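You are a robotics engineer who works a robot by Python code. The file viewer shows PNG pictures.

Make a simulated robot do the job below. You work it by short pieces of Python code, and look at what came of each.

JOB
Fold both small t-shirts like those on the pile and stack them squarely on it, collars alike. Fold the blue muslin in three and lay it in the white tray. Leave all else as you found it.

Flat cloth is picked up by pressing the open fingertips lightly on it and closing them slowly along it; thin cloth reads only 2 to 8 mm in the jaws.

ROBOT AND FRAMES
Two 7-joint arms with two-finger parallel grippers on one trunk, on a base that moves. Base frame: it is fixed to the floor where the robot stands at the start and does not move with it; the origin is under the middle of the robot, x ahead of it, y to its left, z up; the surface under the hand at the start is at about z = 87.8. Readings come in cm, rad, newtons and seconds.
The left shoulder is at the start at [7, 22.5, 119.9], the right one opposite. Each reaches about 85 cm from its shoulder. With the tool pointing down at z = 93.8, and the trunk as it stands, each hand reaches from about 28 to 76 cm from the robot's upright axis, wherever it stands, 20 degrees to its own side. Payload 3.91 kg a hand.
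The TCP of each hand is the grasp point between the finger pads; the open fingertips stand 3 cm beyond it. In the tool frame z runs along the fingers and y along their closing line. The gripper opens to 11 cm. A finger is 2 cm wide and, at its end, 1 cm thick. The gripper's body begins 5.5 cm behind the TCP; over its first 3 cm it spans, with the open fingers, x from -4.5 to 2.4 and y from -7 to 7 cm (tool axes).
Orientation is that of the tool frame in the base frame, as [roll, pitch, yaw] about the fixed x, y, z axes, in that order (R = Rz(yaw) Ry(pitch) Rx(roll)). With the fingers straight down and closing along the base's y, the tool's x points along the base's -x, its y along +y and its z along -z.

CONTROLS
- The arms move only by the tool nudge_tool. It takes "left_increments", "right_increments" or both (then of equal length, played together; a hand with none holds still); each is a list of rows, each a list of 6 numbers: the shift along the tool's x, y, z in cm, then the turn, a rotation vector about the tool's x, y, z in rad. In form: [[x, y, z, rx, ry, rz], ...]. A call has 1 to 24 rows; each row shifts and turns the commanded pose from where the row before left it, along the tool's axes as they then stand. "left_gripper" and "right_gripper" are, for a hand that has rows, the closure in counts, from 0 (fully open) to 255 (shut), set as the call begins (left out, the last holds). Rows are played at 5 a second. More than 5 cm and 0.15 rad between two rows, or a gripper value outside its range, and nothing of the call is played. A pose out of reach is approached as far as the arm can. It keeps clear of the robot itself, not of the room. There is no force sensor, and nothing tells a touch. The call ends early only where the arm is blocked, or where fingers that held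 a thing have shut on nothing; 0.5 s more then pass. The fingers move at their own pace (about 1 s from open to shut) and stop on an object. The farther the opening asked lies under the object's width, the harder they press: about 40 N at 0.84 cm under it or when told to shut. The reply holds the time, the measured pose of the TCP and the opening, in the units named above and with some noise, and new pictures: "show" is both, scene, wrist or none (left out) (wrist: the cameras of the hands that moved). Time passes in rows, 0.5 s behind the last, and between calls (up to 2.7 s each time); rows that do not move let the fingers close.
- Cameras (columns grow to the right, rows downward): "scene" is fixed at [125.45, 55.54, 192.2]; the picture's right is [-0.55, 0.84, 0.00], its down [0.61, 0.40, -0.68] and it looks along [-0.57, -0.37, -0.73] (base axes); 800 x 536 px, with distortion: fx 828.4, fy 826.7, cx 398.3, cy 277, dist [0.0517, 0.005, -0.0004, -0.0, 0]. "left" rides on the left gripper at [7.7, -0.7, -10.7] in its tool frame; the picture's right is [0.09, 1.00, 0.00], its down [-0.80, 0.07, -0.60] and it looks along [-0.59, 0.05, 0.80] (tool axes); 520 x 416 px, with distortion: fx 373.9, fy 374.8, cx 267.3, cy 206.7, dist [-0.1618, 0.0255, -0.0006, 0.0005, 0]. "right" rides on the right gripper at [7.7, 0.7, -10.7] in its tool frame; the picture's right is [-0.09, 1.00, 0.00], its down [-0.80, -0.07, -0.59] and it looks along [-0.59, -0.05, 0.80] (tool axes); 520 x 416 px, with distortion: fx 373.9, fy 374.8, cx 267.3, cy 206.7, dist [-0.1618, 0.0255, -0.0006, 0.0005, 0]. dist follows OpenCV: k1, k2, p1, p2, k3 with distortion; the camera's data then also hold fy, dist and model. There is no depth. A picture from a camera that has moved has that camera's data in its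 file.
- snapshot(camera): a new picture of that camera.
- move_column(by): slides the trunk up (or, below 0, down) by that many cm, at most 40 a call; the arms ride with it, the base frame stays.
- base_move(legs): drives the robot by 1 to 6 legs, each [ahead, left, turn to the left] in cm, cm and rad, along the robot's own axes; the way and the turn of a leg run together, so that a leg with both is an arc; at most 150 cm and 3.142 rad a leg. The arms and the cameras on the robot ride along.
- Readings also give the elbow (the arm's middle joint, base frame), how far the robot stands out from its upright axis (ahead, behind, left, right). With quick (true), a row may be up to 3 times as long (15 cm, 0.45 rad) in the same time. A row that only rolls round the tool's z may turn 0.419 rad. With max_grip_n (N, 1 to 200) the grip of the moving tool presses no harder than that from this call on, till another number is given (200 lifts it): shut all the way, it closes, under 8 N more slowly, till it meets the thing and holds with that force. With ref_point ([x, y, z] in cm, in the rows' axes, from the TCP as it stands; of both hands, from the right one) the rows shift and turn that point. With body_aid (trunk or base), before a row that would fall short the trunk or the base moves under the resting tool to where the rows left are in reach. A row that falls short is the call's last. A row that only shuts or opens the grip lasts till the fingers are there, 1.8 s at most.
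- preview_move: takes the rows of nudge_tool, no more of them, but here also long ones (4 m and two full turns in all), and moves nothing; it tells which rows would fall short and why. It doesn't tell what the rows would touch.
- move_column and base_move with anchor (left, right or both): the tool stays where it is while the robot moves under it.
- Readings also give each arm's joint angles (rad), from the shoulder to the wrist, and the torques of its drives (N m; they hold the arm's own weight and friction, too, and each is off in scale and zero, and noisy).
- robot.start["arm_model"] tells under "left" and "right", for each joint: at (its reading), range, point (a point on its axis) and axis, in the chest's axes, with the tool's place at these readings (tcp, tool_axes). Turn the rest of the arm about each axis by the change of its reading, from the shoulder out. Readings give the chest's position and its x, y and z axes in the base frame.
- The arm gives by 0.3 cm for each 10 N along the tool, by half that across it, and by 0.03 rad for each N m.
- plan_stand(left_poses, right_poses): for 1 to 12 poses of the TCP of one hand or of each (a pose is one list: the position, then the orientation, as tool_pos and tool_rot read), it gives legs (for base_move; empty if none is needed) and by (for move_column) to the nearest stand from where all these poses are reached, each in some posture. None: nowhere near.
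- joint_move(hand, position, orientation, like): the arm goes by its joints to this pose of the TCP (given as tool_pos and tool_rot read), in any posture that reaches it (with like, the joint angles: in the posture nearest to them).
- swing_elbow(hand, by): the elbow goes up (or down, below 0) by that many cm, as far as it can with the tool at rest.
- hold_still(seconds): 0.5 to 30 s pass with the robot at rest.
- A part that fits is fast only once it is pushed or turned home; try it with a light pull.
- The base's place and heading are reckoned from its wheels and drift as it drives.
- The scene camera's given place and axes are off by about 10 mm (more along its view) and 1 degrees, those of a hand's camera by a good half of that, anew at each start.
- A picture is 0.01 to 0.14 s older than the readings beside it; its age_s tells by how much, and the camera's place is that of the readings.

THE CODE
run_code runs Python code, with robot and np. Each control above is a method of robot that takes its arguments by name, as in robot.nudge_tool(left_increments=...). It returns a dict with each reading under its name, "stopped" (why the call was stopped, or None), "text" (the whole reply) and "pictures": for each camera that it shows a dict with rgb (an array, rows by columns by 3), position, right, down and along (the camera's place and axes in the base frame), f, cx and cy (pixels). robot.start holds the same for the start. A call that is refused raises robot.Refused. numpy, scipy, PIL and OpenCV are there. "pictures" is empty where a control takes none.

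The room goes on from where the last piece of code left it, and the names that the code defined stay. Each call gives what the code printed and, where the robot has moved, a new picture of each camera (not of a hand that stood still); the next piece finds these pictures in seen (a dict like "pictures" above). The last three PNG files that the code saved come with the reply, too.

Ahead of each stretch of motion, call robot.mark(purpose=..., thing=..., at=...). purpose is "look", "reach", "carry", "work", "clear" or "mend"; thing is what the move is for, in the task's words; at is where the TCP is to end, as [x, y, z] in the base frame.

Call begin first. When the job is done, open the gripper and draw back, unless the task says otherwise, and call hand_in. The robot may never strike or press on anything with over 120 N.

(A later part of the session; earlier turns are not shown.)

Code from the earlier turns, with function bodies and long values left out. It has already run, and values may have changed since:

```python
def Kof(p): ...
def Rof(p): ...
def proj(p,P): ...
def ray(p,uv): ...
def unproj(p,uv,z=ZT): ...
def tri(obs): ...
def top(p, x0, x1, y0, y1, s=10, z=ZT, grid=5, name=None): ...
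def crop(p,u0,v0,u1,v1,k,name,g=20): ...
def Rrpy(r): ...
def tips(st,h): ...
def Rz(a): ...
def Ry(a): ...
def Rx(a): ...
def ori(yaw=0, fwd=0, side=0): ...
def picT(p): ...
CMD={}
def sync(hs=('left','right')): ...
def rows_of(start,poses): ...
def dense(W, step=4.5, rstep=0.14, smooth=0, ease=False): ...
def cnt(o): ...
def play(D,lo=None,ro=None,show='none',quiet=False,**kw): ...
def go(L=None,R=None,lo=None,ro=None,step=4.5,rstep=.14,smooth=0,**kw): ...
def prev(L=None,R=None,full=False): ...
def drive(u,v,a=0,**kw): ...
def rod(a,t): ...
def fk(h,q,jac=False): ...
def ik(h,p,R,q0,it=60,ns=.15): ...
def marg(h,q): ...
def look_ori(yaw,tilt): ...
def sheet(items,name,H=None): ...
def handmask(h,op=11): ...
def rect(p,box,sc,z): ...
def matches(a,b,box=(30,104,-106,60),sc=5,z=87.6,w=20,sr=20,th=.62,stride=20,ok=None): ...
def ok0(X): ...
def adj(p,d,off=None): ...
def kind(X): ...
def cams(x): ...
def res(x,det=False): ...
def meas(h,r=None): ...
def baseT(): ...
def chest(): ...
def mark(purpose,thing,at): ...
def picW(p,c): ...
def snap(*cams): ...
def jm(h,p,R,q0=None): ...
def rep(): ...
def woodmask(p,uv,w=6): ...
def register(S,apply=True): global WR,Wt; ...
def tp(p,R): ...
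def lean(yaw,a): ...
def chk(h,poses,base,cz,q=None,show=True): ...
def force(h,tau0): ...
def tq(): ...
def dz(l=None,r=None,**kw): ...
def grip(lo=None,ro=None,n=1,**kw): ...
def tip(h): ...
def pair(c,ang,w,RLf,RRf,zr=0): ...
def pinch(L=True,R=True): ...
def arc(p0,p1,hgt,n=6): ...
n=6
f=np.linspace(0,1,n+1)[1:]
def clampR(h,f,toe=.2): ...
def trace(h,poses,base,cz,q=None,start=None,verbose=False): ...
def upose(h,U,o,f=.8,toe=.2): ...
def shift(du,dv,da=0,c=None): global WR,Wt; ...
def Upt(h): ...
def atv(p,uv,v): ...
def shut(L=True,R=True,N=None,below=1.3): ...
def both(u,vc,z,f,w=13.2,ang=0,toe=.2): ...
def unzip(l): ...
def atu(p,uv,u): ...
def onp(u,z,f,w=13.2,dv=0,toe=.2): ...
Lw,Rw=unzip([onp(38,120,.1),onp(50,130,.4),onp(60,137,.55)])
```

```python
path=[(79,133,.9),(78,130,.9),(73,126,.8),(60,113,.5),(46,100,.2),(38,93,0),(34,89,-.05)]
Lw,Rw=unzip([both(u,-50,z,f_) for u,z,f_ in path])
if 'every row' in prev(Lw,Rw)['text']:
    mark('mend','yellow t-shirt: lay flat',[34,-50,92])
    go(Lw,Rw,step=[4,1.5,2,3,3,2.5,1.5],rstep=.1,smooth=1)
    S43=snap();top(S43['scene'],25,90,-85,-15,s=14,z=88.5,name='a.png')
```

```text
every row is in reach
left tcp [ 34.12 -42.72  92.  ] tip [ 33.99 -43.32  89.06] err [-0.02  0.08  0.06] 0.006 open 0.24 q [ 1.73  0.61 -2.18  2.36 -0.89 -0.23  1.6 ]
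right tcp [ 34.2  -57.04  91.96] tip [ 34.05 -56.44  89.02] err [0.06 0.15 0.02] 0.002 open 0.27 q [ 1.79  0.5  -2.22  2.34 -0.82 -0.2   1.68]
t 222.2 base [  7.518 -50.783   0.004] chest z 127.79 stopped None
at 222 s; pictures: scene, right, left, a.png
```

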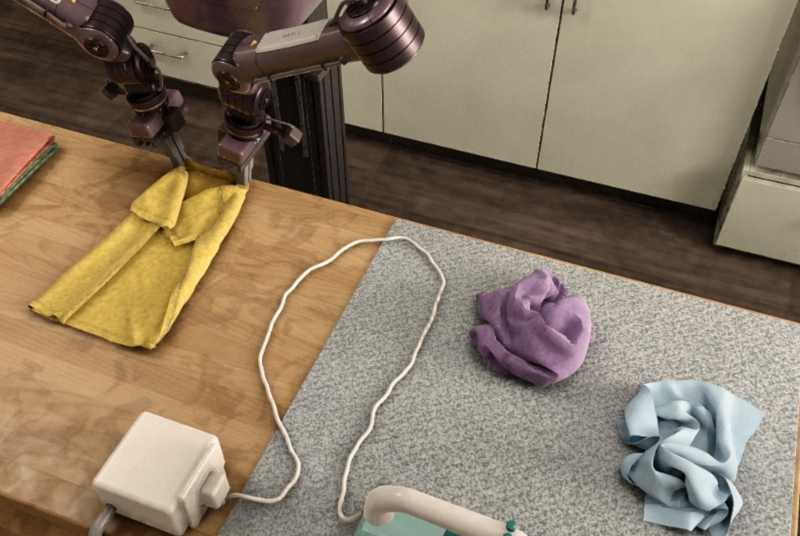

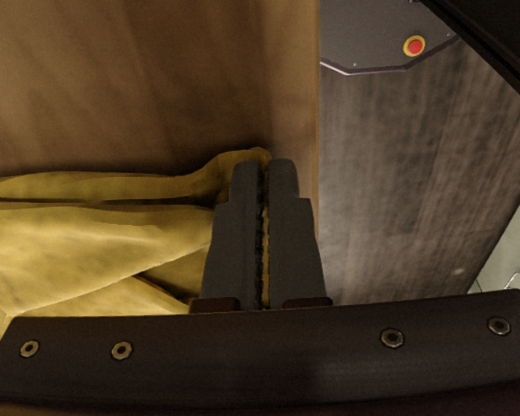

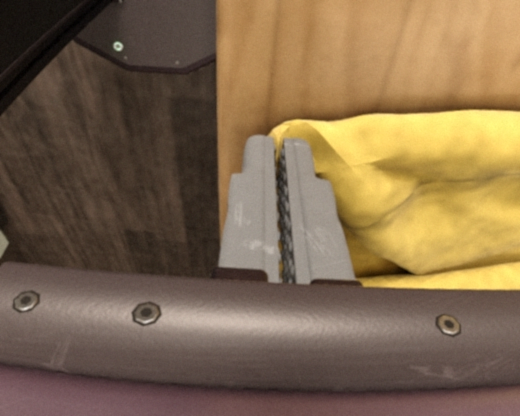

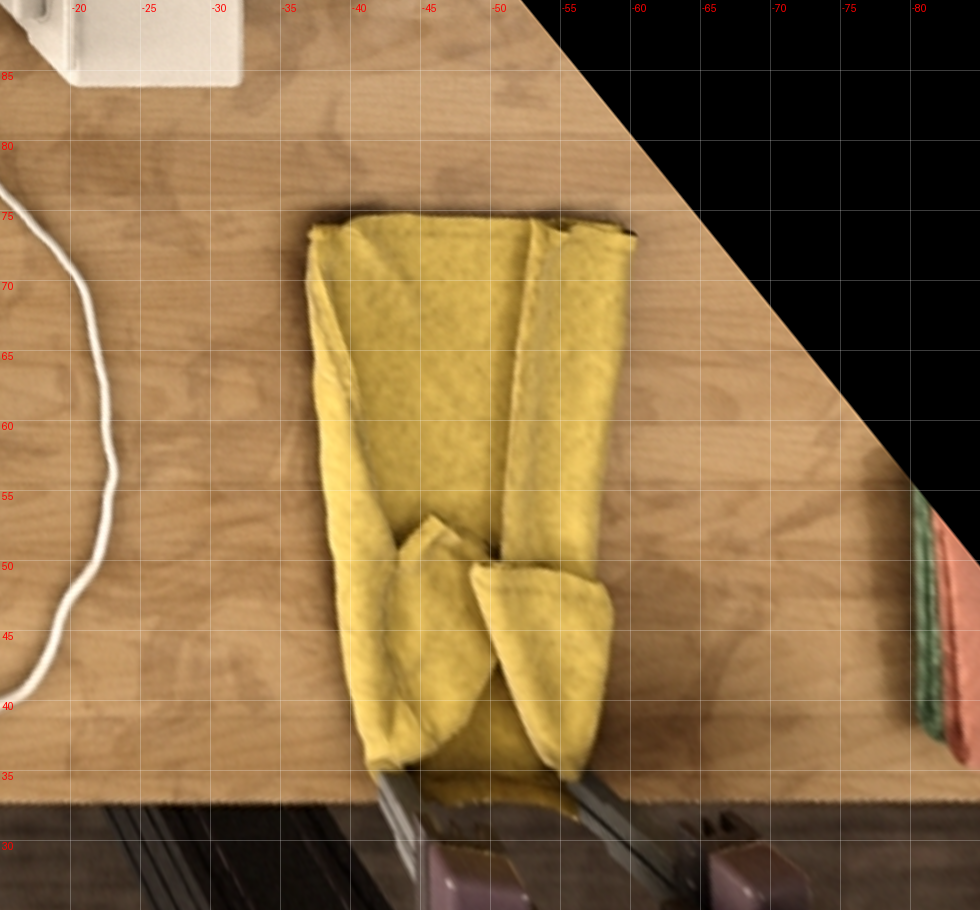

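```python
PLs=CMD['left']
mark('mend','yellow t-shirt left hem corner',[72,-38,97])
grip(lo=2.5,max_grip_n=200,quiet=True)
RLc=lean(-3.85,.18)
Lw=[(PLs[0]-6*PLs[1][:,2],PLs[1]),tp([45,-38,100],lean(-2.2,0)),tp([66,-38,98],lean(-3.4,.1)),tp([71.5,-38.5,94.5],RLc)]
if 'every row' in prev(Lw)['text']:
    go(Lw,lo=3.3,step=[3,4.5,4.5,4],smooth=1)
    S44=snap();top(S44['left'],62,80,-48,-30,s=40,z=88.5,name='t1.png',grid=2);top(S44['scene'],62,80,-48,-30,s=40,z=88.5,name='t2.png',grid=2);sheet(['t1.png','t2.png'],'a.png');crop(S44['scene'],150,130,280,240,9,'b.png',10)
```

```text
every row is in reach
left tcp [ 71.07 -37.99  97.32] tip [ 71.48 -38.35  94.37] err [-0.02  0.16 -0.13] 0.003 open 3.33 q [ 1.79  0.3  -2.19  1.15 -0.95  0.37 -1.33]
right tcp [ 34.16 -57.06  92.01] tip [ 34.   -56.47  89.07] err [0.01 0.13 0.07] 0.004 open 0.27 q [ 1.79  0.5  -2.22  2.35 -0.83 -0.2   1.68]
t 232.4 base [  7.518 -50.783   0.004] chest z 127.74 stopped None
at 232 s; pictures: scene, left, t2.png, a.png, b.png
```

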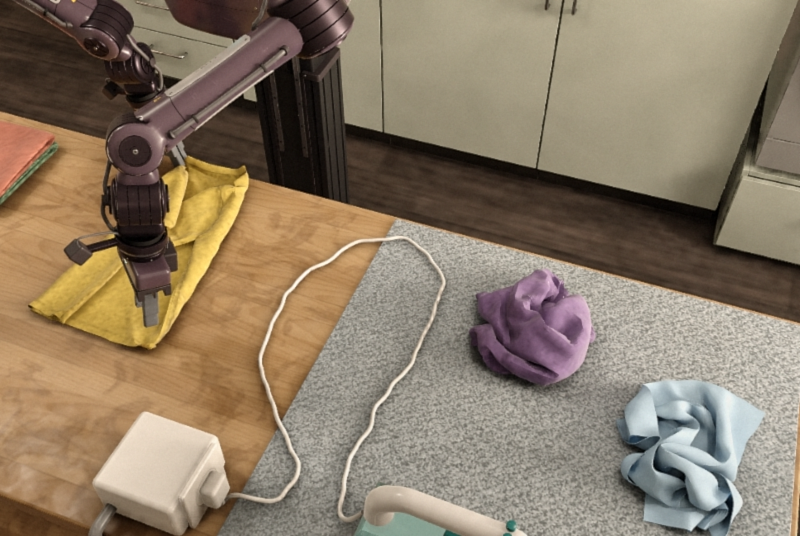

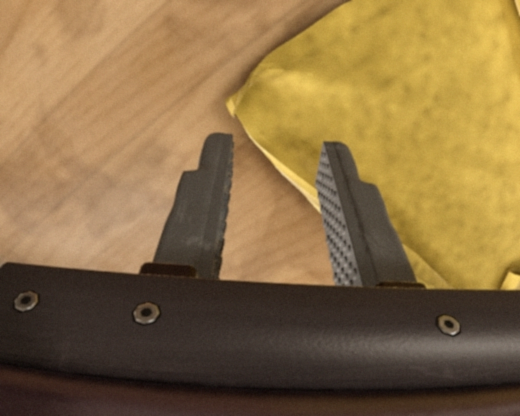

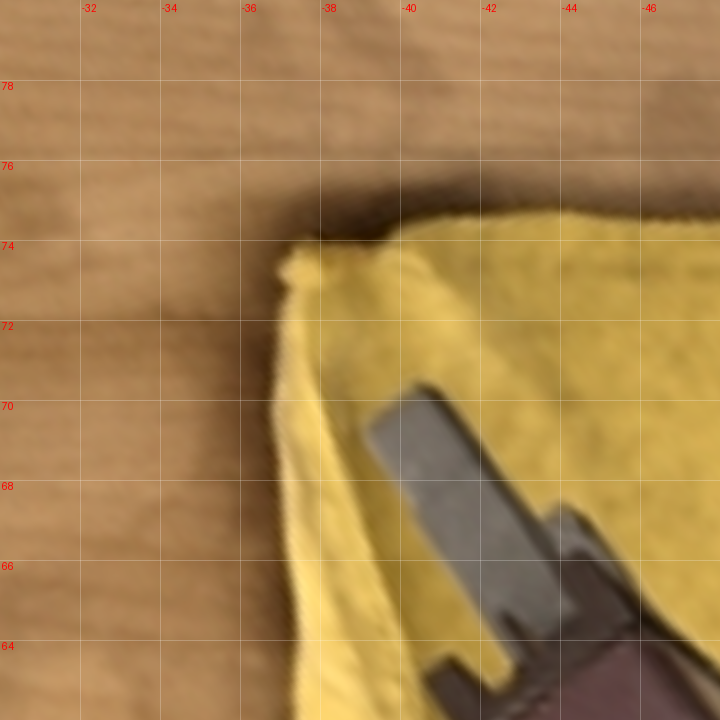

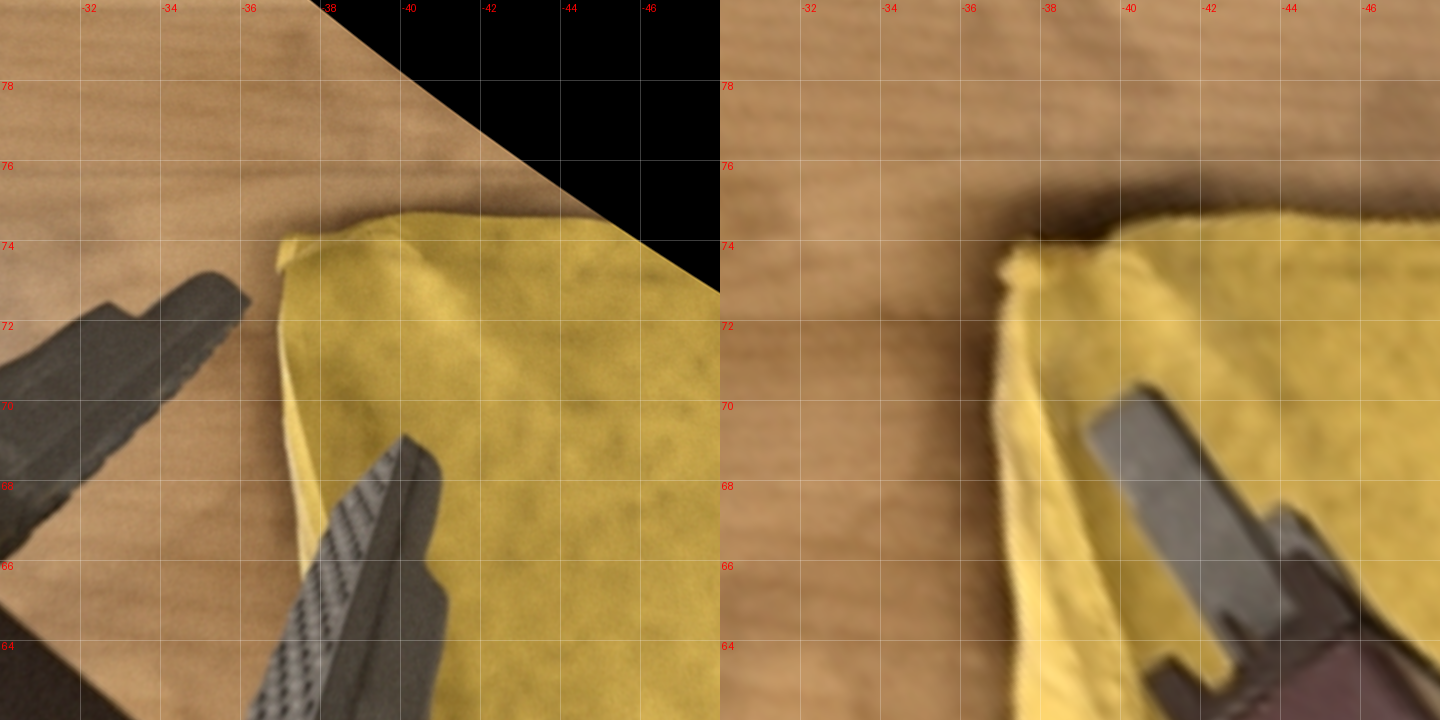

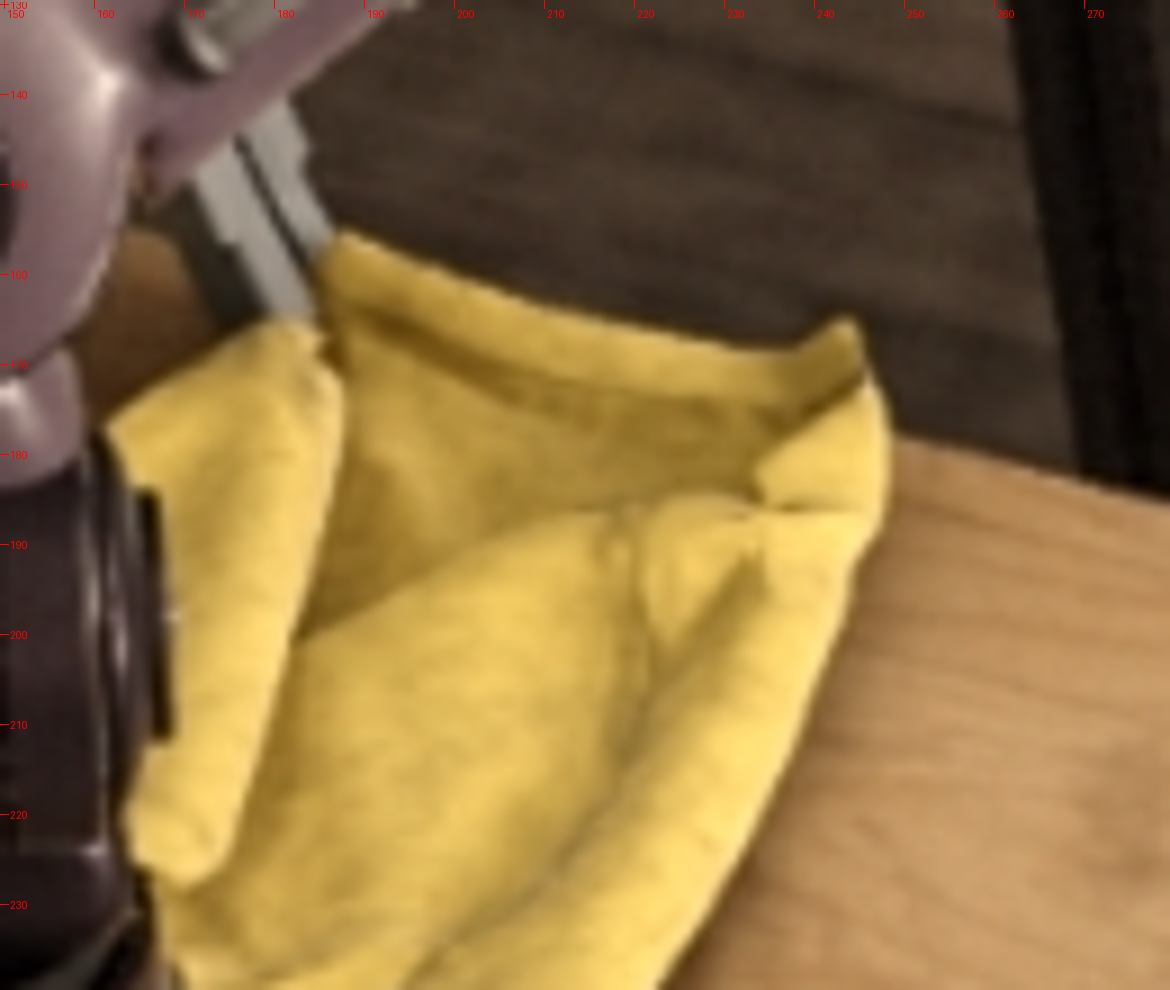

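```python
Lw=[tp([73.2,-38.5,90],RLc),tp([73.2,-38.5,87.95],RLc)]
Lp=arc([73.4,-38.5,88.8],[73.7,-48.3,89.6],4.4,n)
L2=[tp(p,ori(-3.85+1.1*t,.15+.15*t,-.1+.2*t)) for p,t in zip(Lp,f)]
if 'every row' in prev(Lw+L2)['text']:
    go(Lw,step=[3,1.2],quiet=True);shut(R=False,N=6)
    mark('work','yellow t-shirt: fold left flap in',[73.7,-48.3,92.6])
    go(L2,lo=0,step=1.5,rstep=.1,max_grip_n=20)
    S45=snap();top(S45['scene'],25,90,-85,-15,s=14,z=88.5,name='a.png')
```

```text
every row is in reach
left tcp [ 72.81 -38.14  91.07] tip [ 73.21 -38.5   88.12] err [0.02 0.01 0.17] 0.006 open 0.34 q [ 1.62  0.2  -2.19  0.92 -0.9   0.38 -1.41]
right tcp [ 34.17 -57.12  92.02] tip [ 34.01 -56.52  89.08] err [0.02 0.08 0.08] 0.004 open 0.27 q [ 1.79  0.5  -2.22  2.35 -0.83 -0.2   1.68]
t 236.3 base [  7.518 -50.783   0.004] chest z 127.67 stopped None
left tcp [ 72.83 -48.48  92.39] tip [ 73.7  -48.19  89.54] err [ 0.01  0.11 -0.06] 0.004 open 0.34 q [ 1.52 -0.09 -1.95  0.74 -1.16 -0.05 -0.32]
right tcp [ 34.19 -57.13  92.01] tip [ 34.04 -56.53  89.07] err [0.05 0.06 0.07] 0.004 open 0.27 q [ 1.79  0.51 -2.22  2.35 -0.83 -0.2   1.68]
t 240.0 base [  7.518 -50.783   0.004] chest z 127.67 stopped None
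at 240 s; pictures: scene, left, a.png
```

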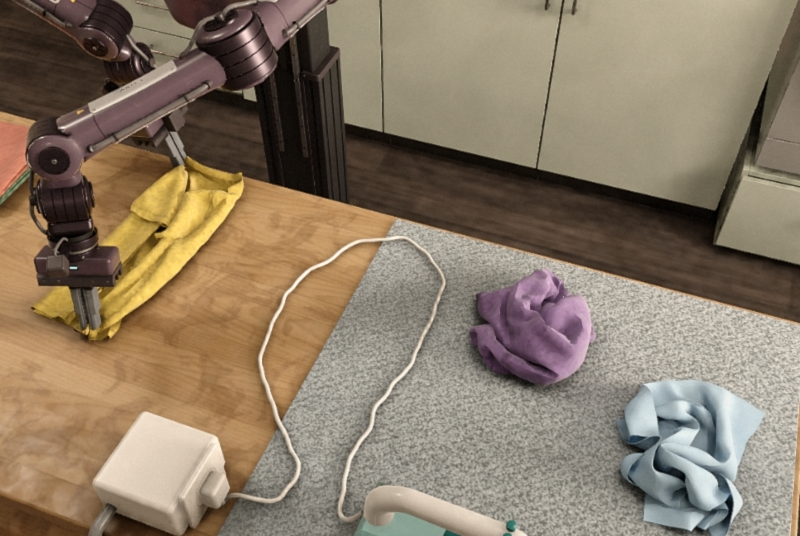

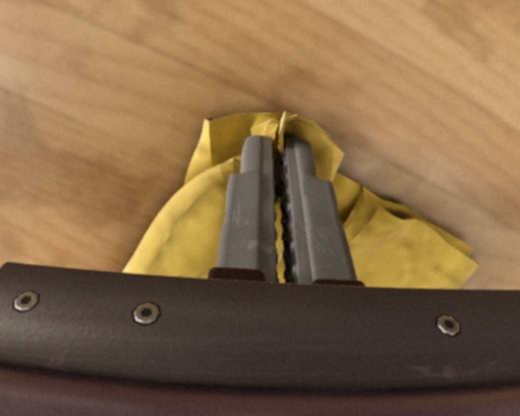

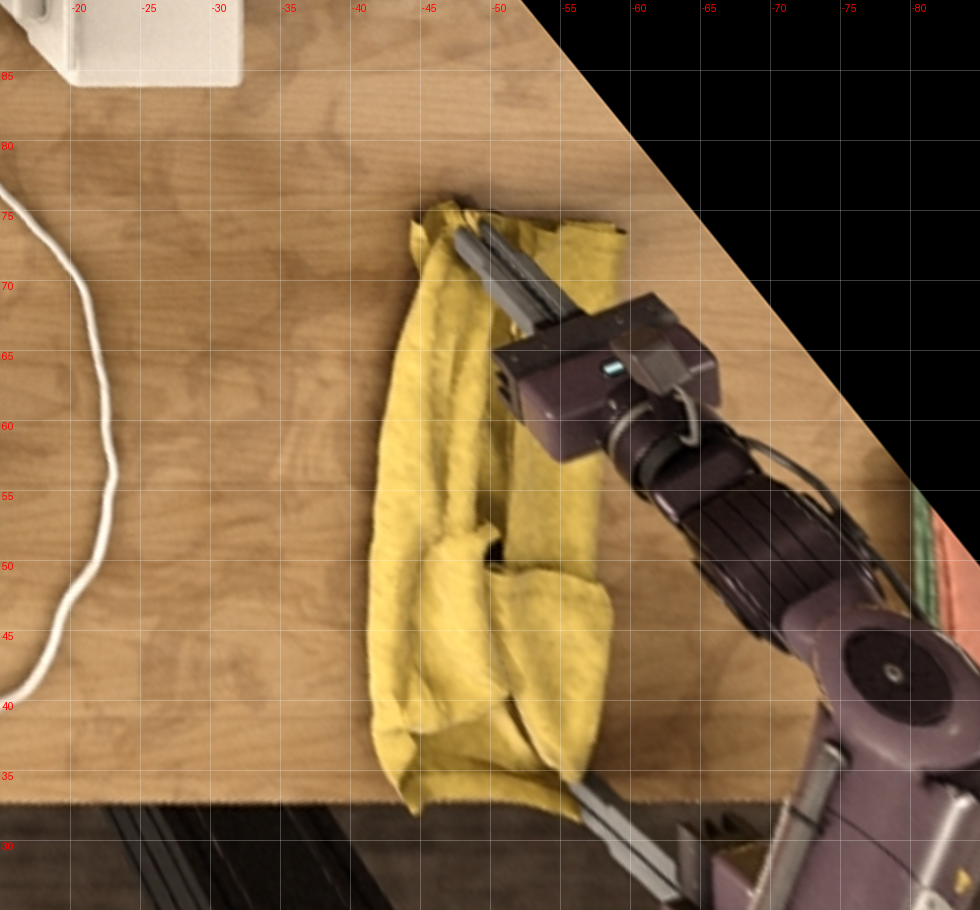

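```python
R_=CMD['left'][1]
go([tp([73.4,-46.4,89.2],R_)],step=1,quiet=True)
grip(lo=2.2,max_grip_n=200,quiet=True)
mark('reach','yellow t-shirt left shoulder',[34,-43,97])
Lw=[tp([73.4,-47.8,89.2],R_),tp([72,-47.5,95],R_),tp([50,-41,100],lean(-2.0,-.1)),tp([34,-43.3,95],clampR('left',-.05))]
if 'every row' in prev(Lw)['text']:
    go(Lw,lo=3.5,step=[1.2,3,4.5,4],smooth=0)
    S46=snap();top(S46['scene'],25,90,-85,-15,s=14,z=88.5,name='a.png');crop(S46['left'],100,0,450,290,4,'b.png');crop(S46['scene'],170,130,280,220,10,'c.png',10)
```

```text
every row is in reach
left tcp [ 34.   -42.5   97.89] tip [ 33.85 -43.1   94.95] err [-0.15  0.21 -0.05] 0.002 open 3.54 q [ 1.71  0.73 -1.88  2.47 -1.15 -0.08  1.69]
right tcp [ 34.21 -57.07  92.01] tip [ 34.05 -56.47  89.07] err [0.06 0.13 0.07] 0.004 open 0.27 q [ 1.8   0.51 -2.22  2.35 -0.83 -0.19  1.69]
t 244.8 base [  7.518 -50.783   0.004] chest z 127.49 stopped None
at 245 s; pictures: scene, left, a.png, b.png, c.png
```

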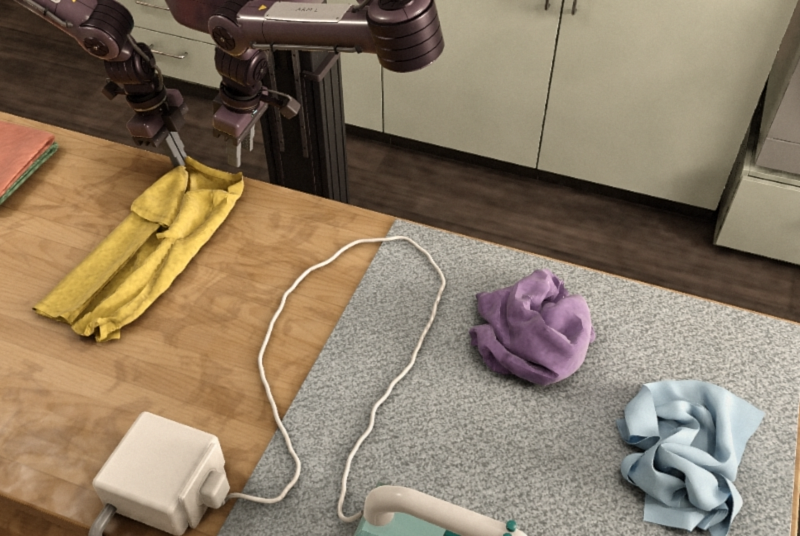

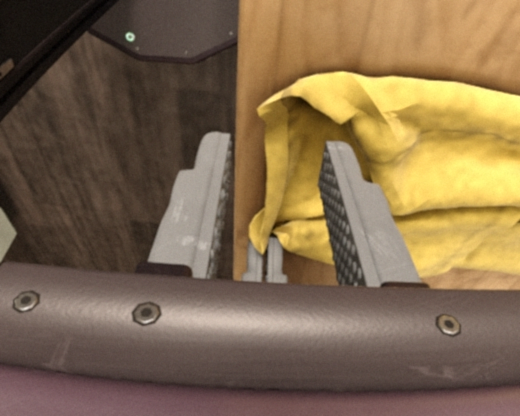

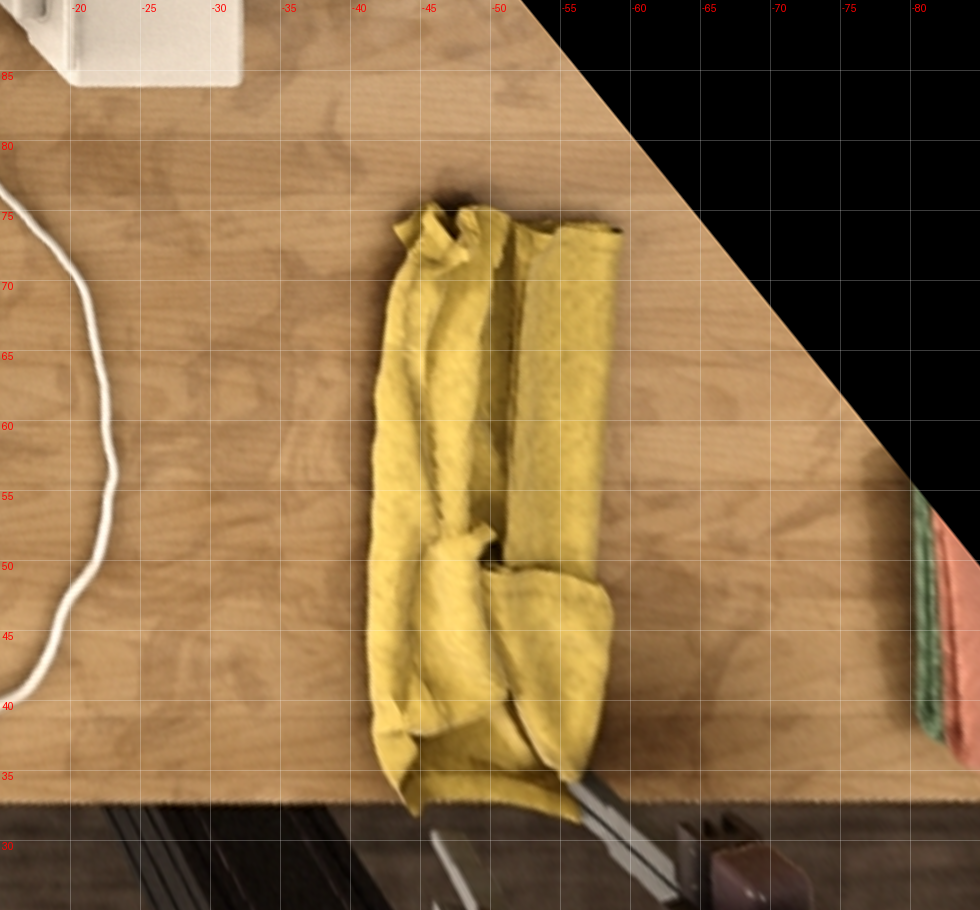

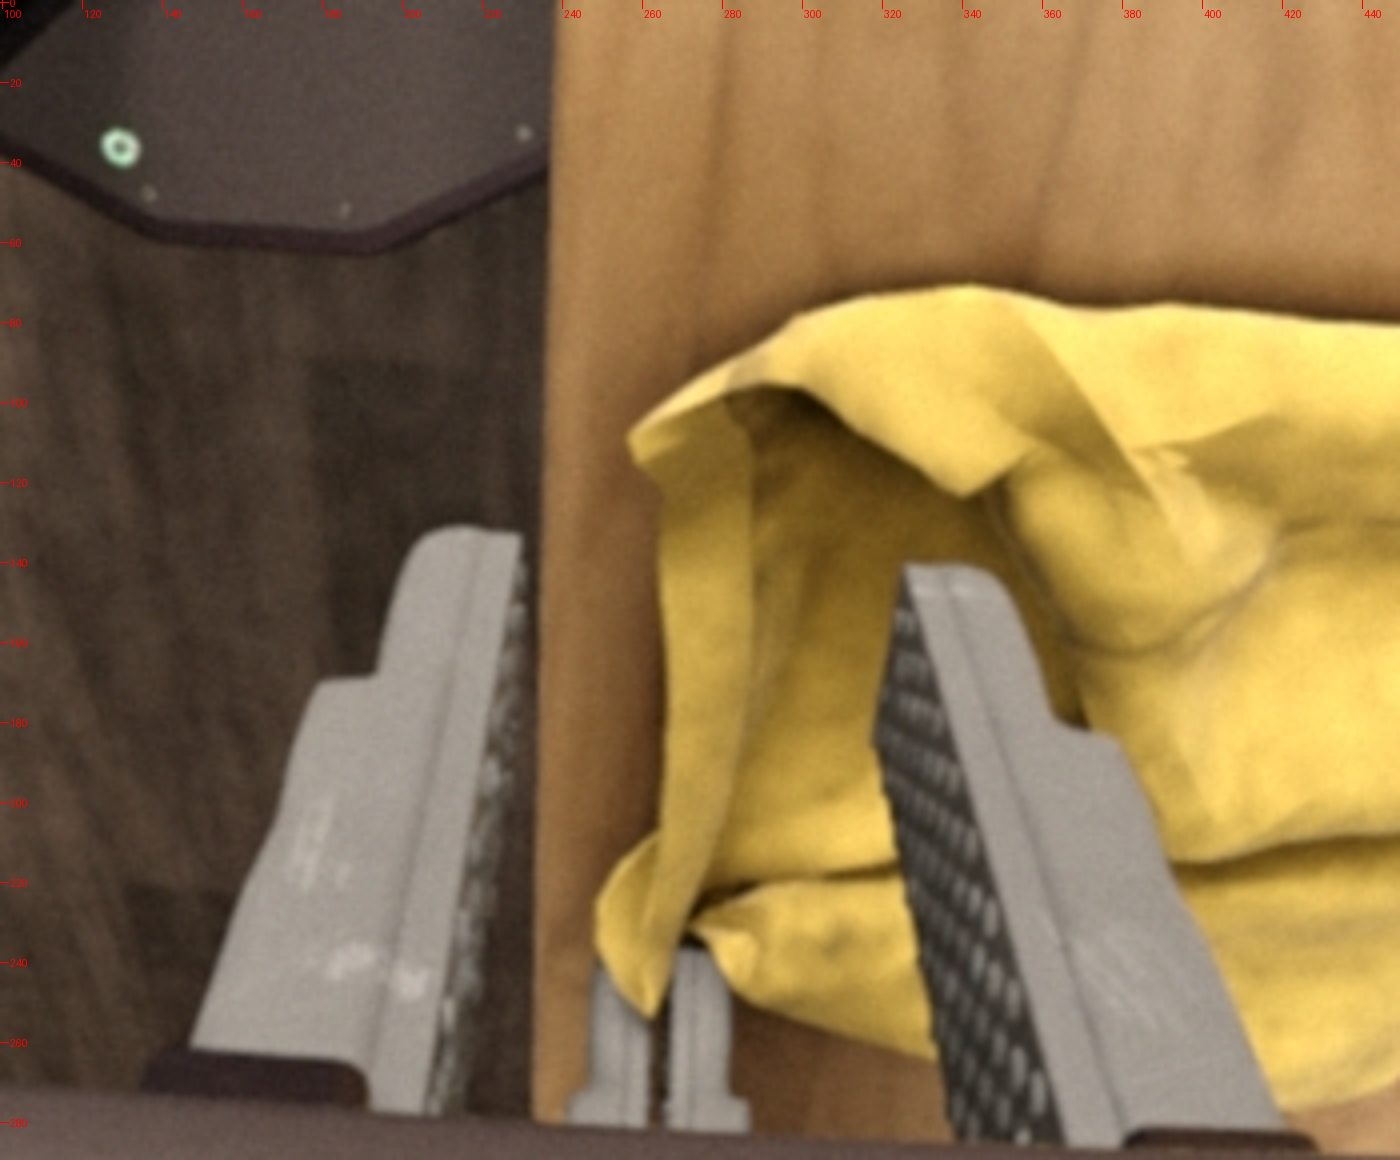

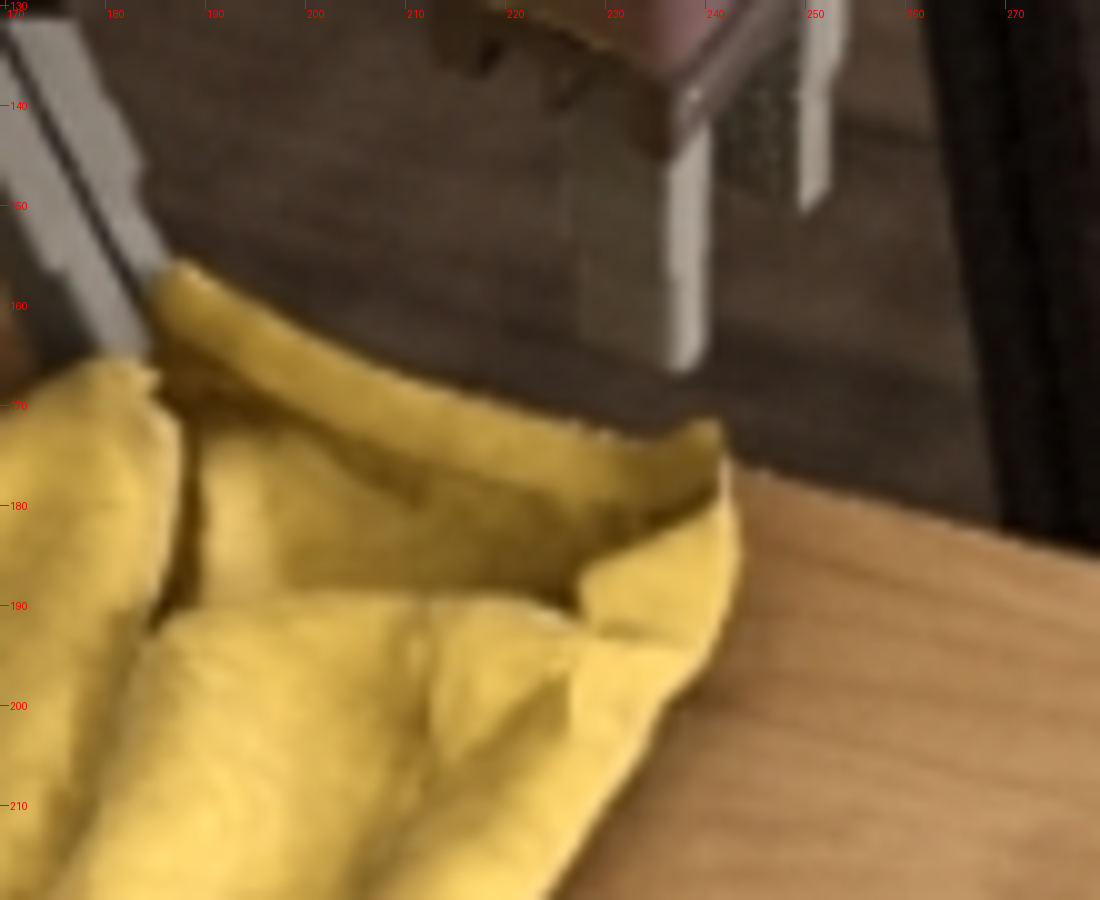

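```python
S47=snap('scene','left','right')
rep()
from PIL import Image
for k in ['scene','left','right']:
    Image.fromarray(S47[k]['rgb']).resize((S47[k]['rgb'].shape[1]*2,S47[k]['rgb'].shape[0]*2),Image.LANCZOS).save(f'{k}.png')
```

```text
left tcp [ 34.   -42.5   97.89] tip [ 33.85 -43.1   94.95] err [-0.15  0.21 -0.05] 0.002 open 3.54 q [ 1.71  0.73 -1.88  2.47 -1.15 -0.08  1.69]
right tcp [ 34.21 -57.07  92.01] tip [ 34.05 -56.47  89.07] err [0.06 0.13 0.07] 0.004 open 0.27 q [ 1.8   0.51 -2.22  2.35 -0.83 -0.19  1.69]
t 244.8 base [  7.518 -50.783   0.004] chest z 127.49 stopped None
at 245 s; pictures: scene.png, left.png, right.png
```

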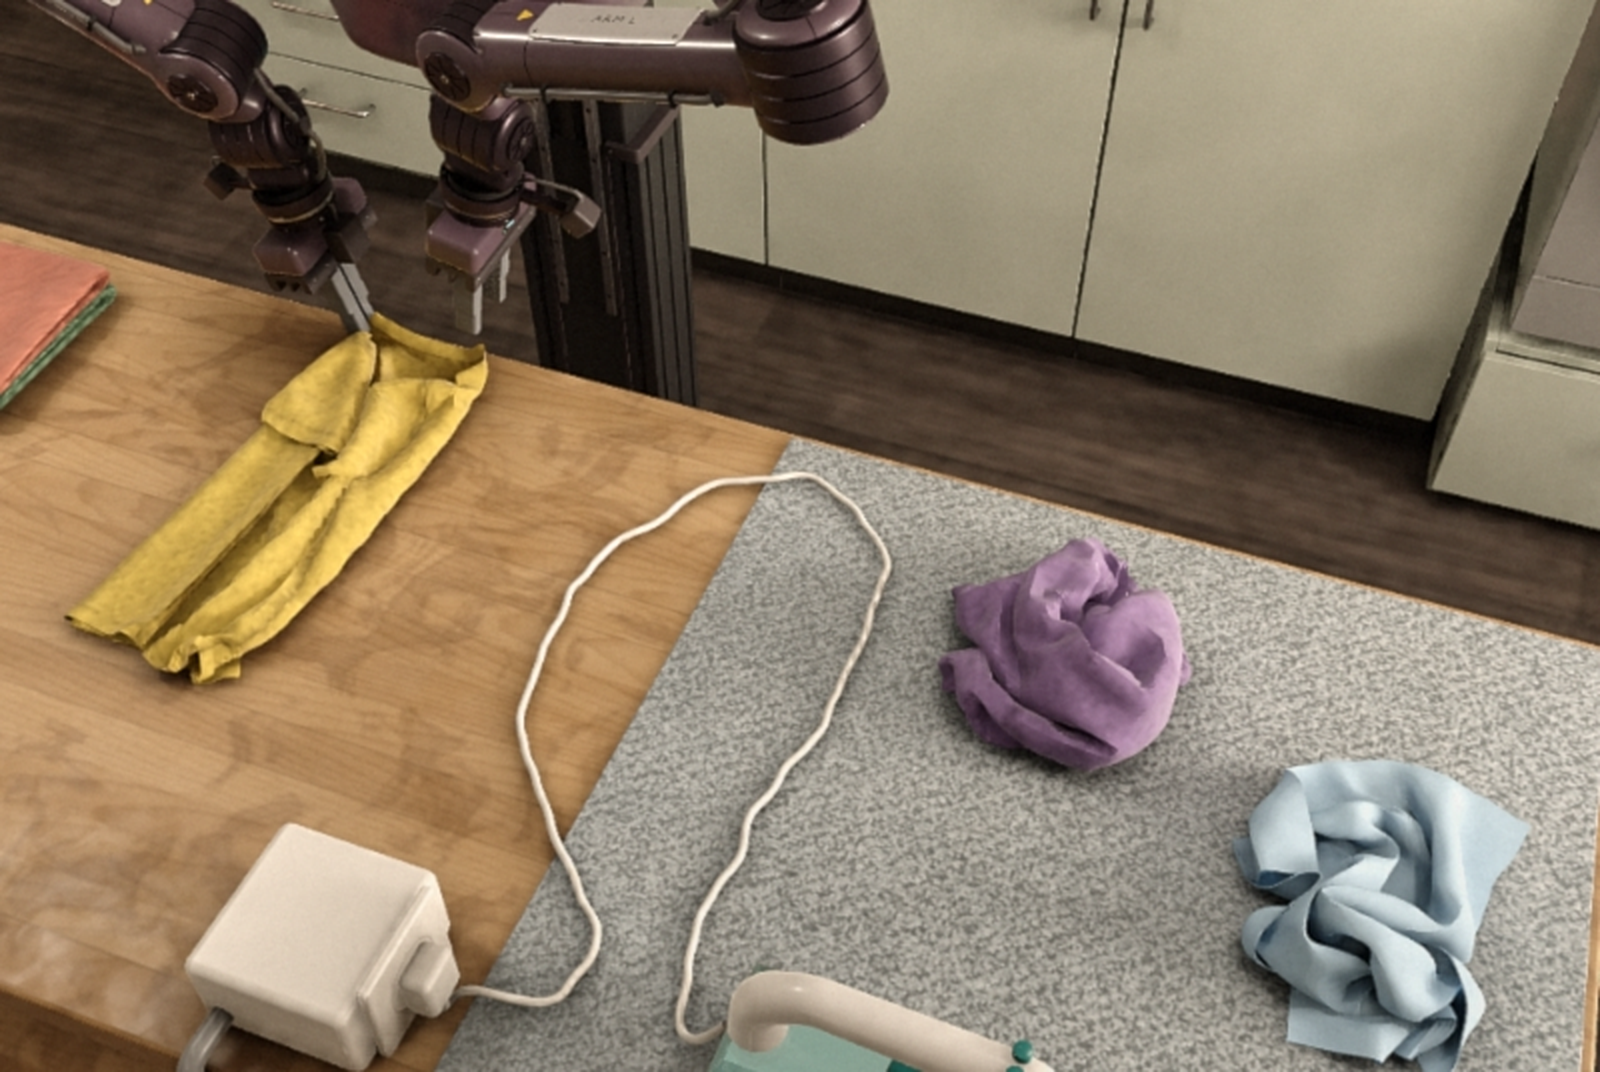

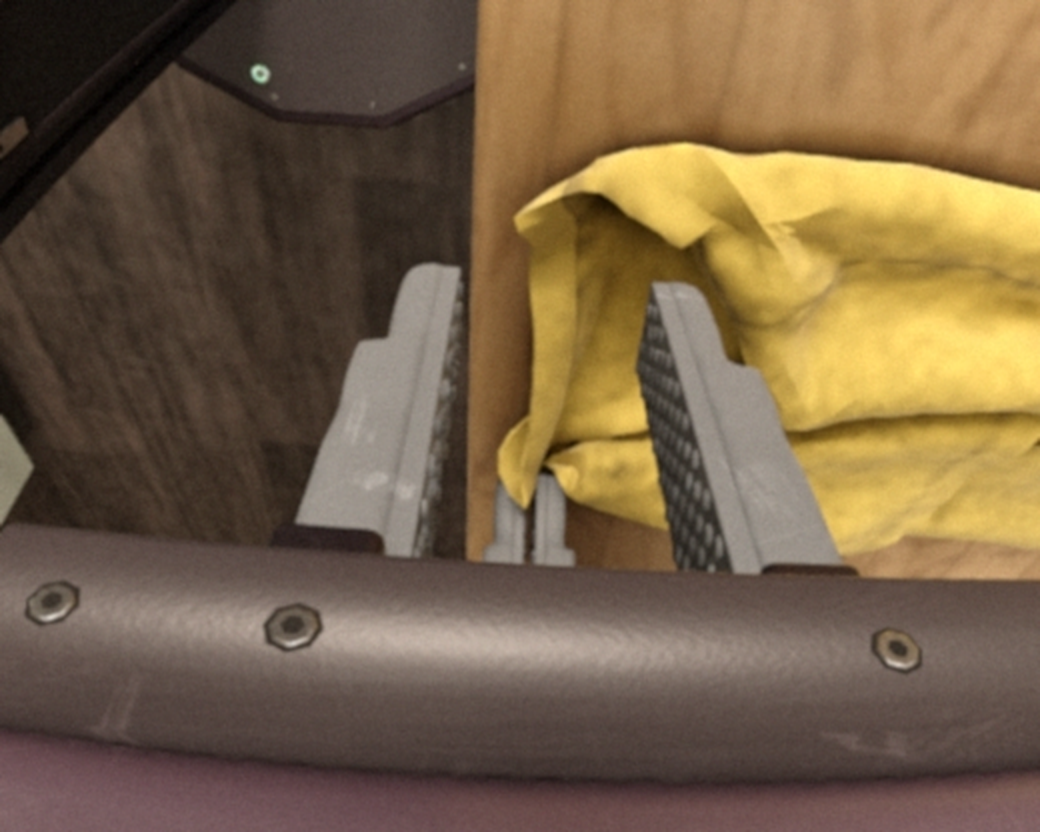

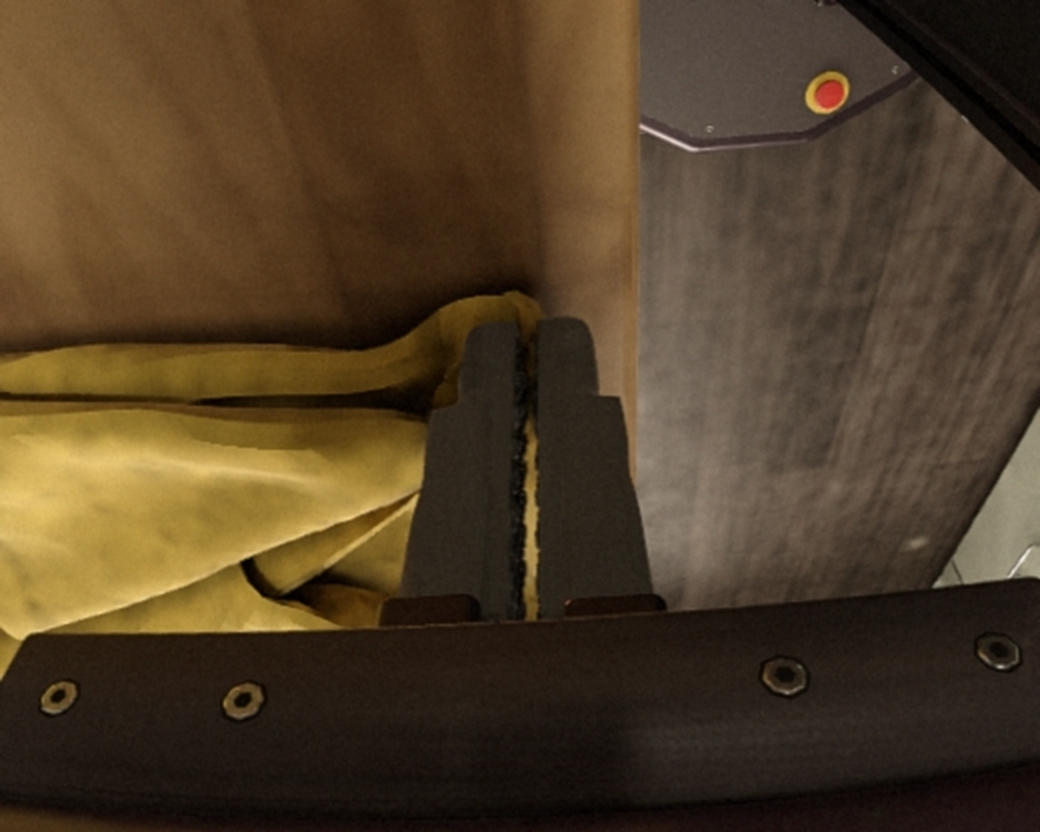

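```python
print(tri([(S47['left'],(257.5,109)),(S47['scene'],(241.5,172.5))]))
print(tri([(S47['left'],(343,124)),(S47['scene'],(227,190))]))
crop(S47['scene'],20,140,280,360,5,'a.png')
top(S47['scene'],28,80,-66,-34,s=20,z=88.8,name='b.png')
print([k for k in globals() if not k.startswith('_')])
```

```text
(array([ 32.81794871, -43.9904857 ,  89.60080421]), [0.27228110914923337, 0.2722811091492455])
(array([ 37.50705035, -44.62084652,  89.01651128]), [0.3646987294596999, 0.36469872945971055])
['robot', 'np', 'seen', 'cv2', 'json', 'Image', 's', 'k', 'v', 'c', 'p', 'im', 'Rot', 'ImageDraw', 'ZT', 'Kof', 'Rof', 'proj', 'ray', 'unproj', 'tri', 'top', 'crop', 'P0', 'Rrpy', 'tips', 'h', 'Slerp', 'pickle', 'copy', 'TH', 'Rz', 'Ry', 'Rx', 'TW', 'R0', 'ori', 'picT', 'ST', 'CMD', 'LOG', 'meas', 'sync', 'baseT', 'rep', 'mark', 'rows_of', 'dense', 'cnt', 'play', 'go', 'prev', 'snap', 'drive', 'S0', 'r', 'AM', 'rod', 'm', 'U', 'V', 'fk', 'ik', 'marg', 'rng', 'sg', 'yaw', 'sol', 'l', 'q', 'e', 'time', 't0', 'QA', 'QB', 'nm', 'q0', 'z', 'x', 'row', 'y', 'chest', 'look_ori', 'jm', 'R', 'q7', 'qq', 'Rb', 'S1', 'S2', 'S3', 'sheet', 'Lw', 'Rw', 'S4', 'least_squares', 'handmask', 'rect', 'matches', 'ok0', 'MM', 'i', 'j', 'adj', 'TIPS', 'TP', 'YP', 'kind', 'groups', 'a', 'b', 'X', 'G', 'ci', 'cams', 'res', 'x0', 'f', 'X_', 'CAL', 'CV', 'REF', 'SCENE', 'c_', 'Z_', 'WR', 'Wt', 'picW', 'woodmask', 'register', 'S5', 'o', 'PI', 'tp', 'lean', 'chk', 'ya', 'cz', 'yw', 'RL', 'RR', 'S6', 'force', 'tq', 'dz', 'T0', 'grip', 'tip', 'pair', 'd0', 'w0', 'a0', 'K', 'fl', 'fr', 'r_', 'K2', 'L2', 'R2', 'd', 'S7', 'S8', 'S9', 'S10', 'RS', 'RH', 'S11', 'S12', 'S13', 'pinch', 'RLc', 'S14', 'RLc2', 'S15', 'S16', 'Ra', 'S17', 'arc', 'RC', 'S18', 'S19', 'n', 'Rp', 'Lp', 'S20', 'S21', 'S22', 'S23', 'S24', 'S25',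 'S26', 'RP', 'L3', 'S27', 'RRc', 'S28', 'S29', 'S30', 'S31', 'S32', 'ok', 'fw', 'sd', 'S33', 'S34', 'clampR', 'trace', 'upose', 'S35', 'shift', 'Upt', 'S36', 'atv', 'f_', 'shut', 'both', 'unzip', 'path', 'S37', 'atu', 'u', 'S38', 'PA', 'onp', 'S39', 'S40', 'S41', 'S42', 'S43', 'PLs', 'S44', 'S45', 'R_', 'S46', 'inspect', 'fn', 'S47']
at 245 s; pictures: a.png, b.png
```

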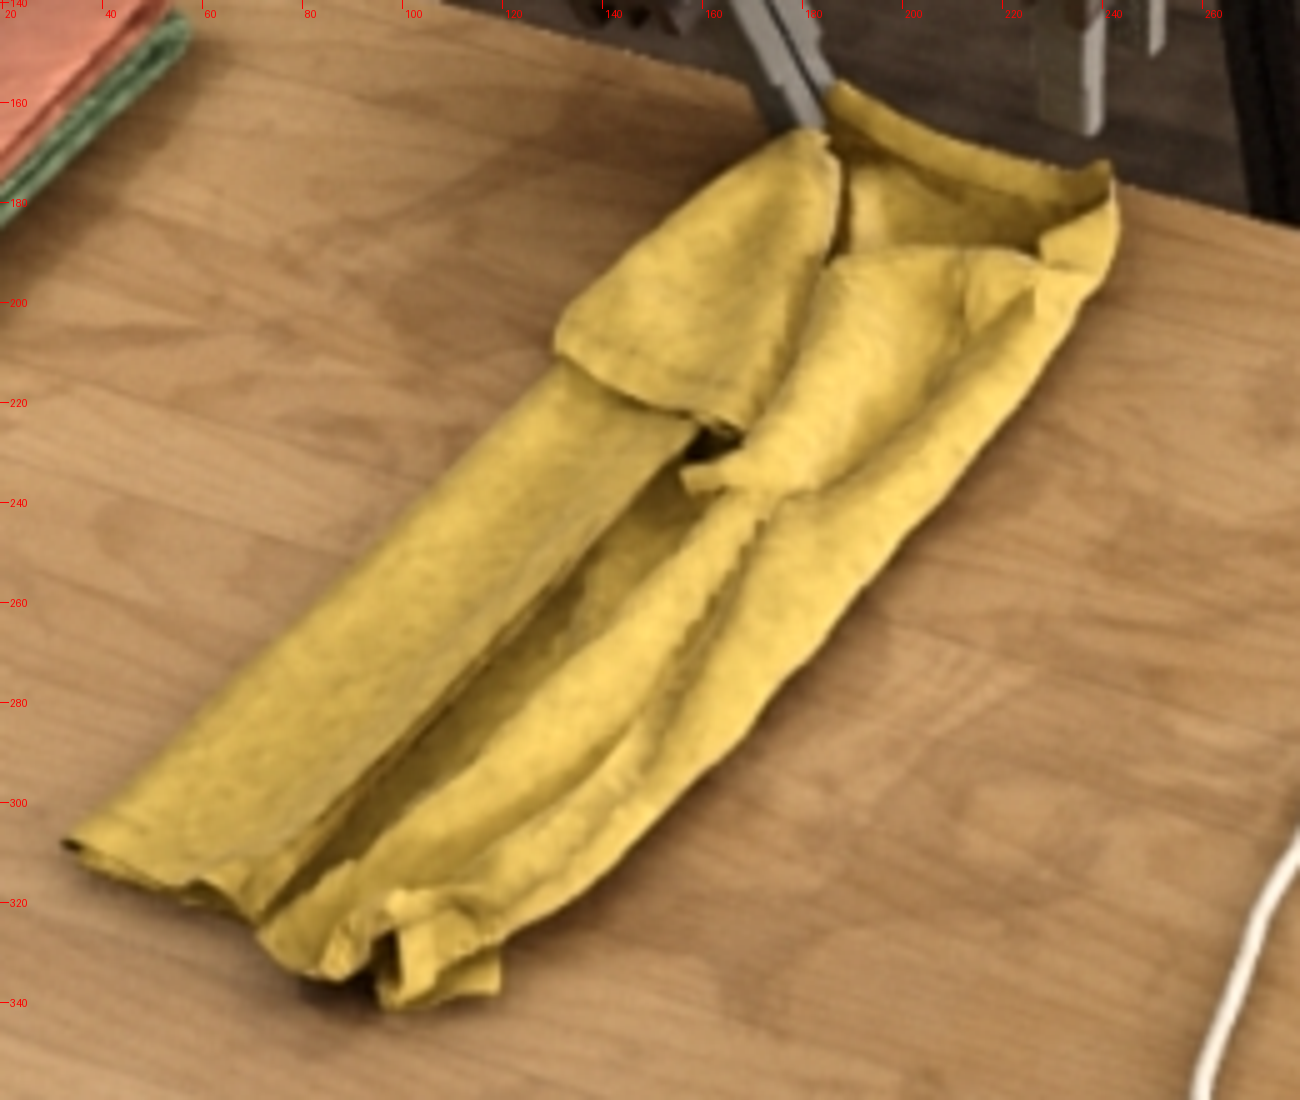

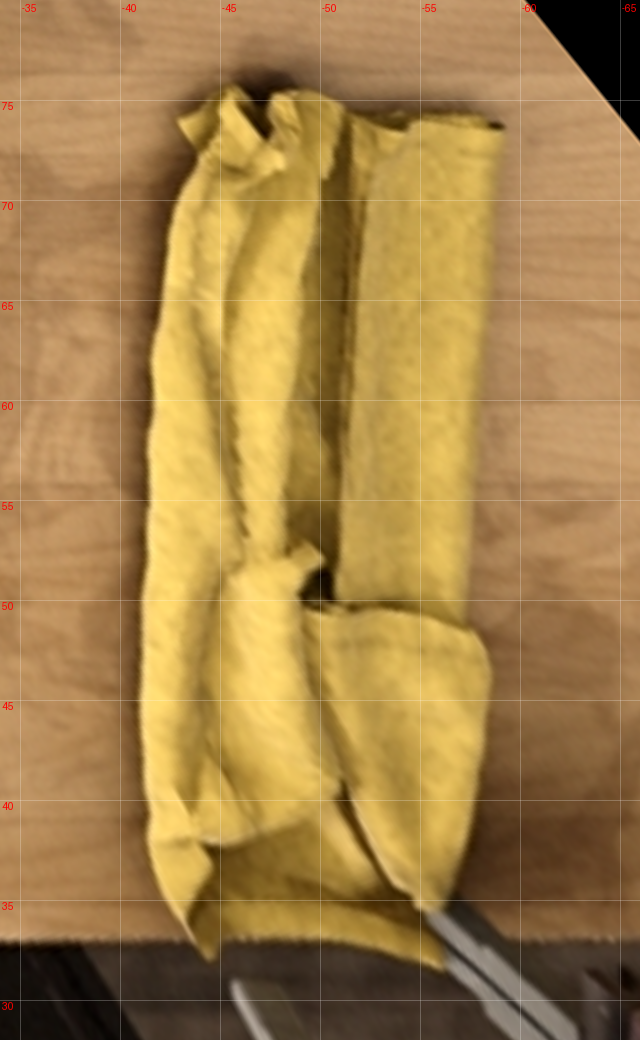

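```python
mark('reach','yellow t-shirt left shoulder',(33.9,-42.7,91.0))
go(L=[tp((33.75,-43.3,90.5),clampR('left',-.05)),tp((33.75,-43.3,88.15),clampR('left',-.05))],step=2.5,quiet=True)
shut(R=False,N=6)
S48=snap('scene','left')
crop(S48['scene'],130,110,290,250,5,'a.png')
Image.fromarray(S48['left']['rgb']).resize((1040,832),Image.LANCZOS).save('b.png')
```

```text
left tcp [ 33.8  -42.42  91.07] tip [ 33.65 -43.04  88.14] err [-0.09  0.28 -0.02] 0.007 open 0.0 q [ 1.53  0.7  -2.02  2.34 -1.02 -0.29  1.52]
right tcp [ 34.19 -57.07  92.02] tip [ 34.03 -56.48  89.08] err [0.04 0.13 0.08] 0.004 open 0.27 q [ 1.79  0.5  -2.22  2.34 -0.83 -0.2   1.68]
t 248.7 base [  7.518 -50.783   0.004] chest z 127.85 stopped None
at 249 s; pictures: scene, left, a.png, b.png
```

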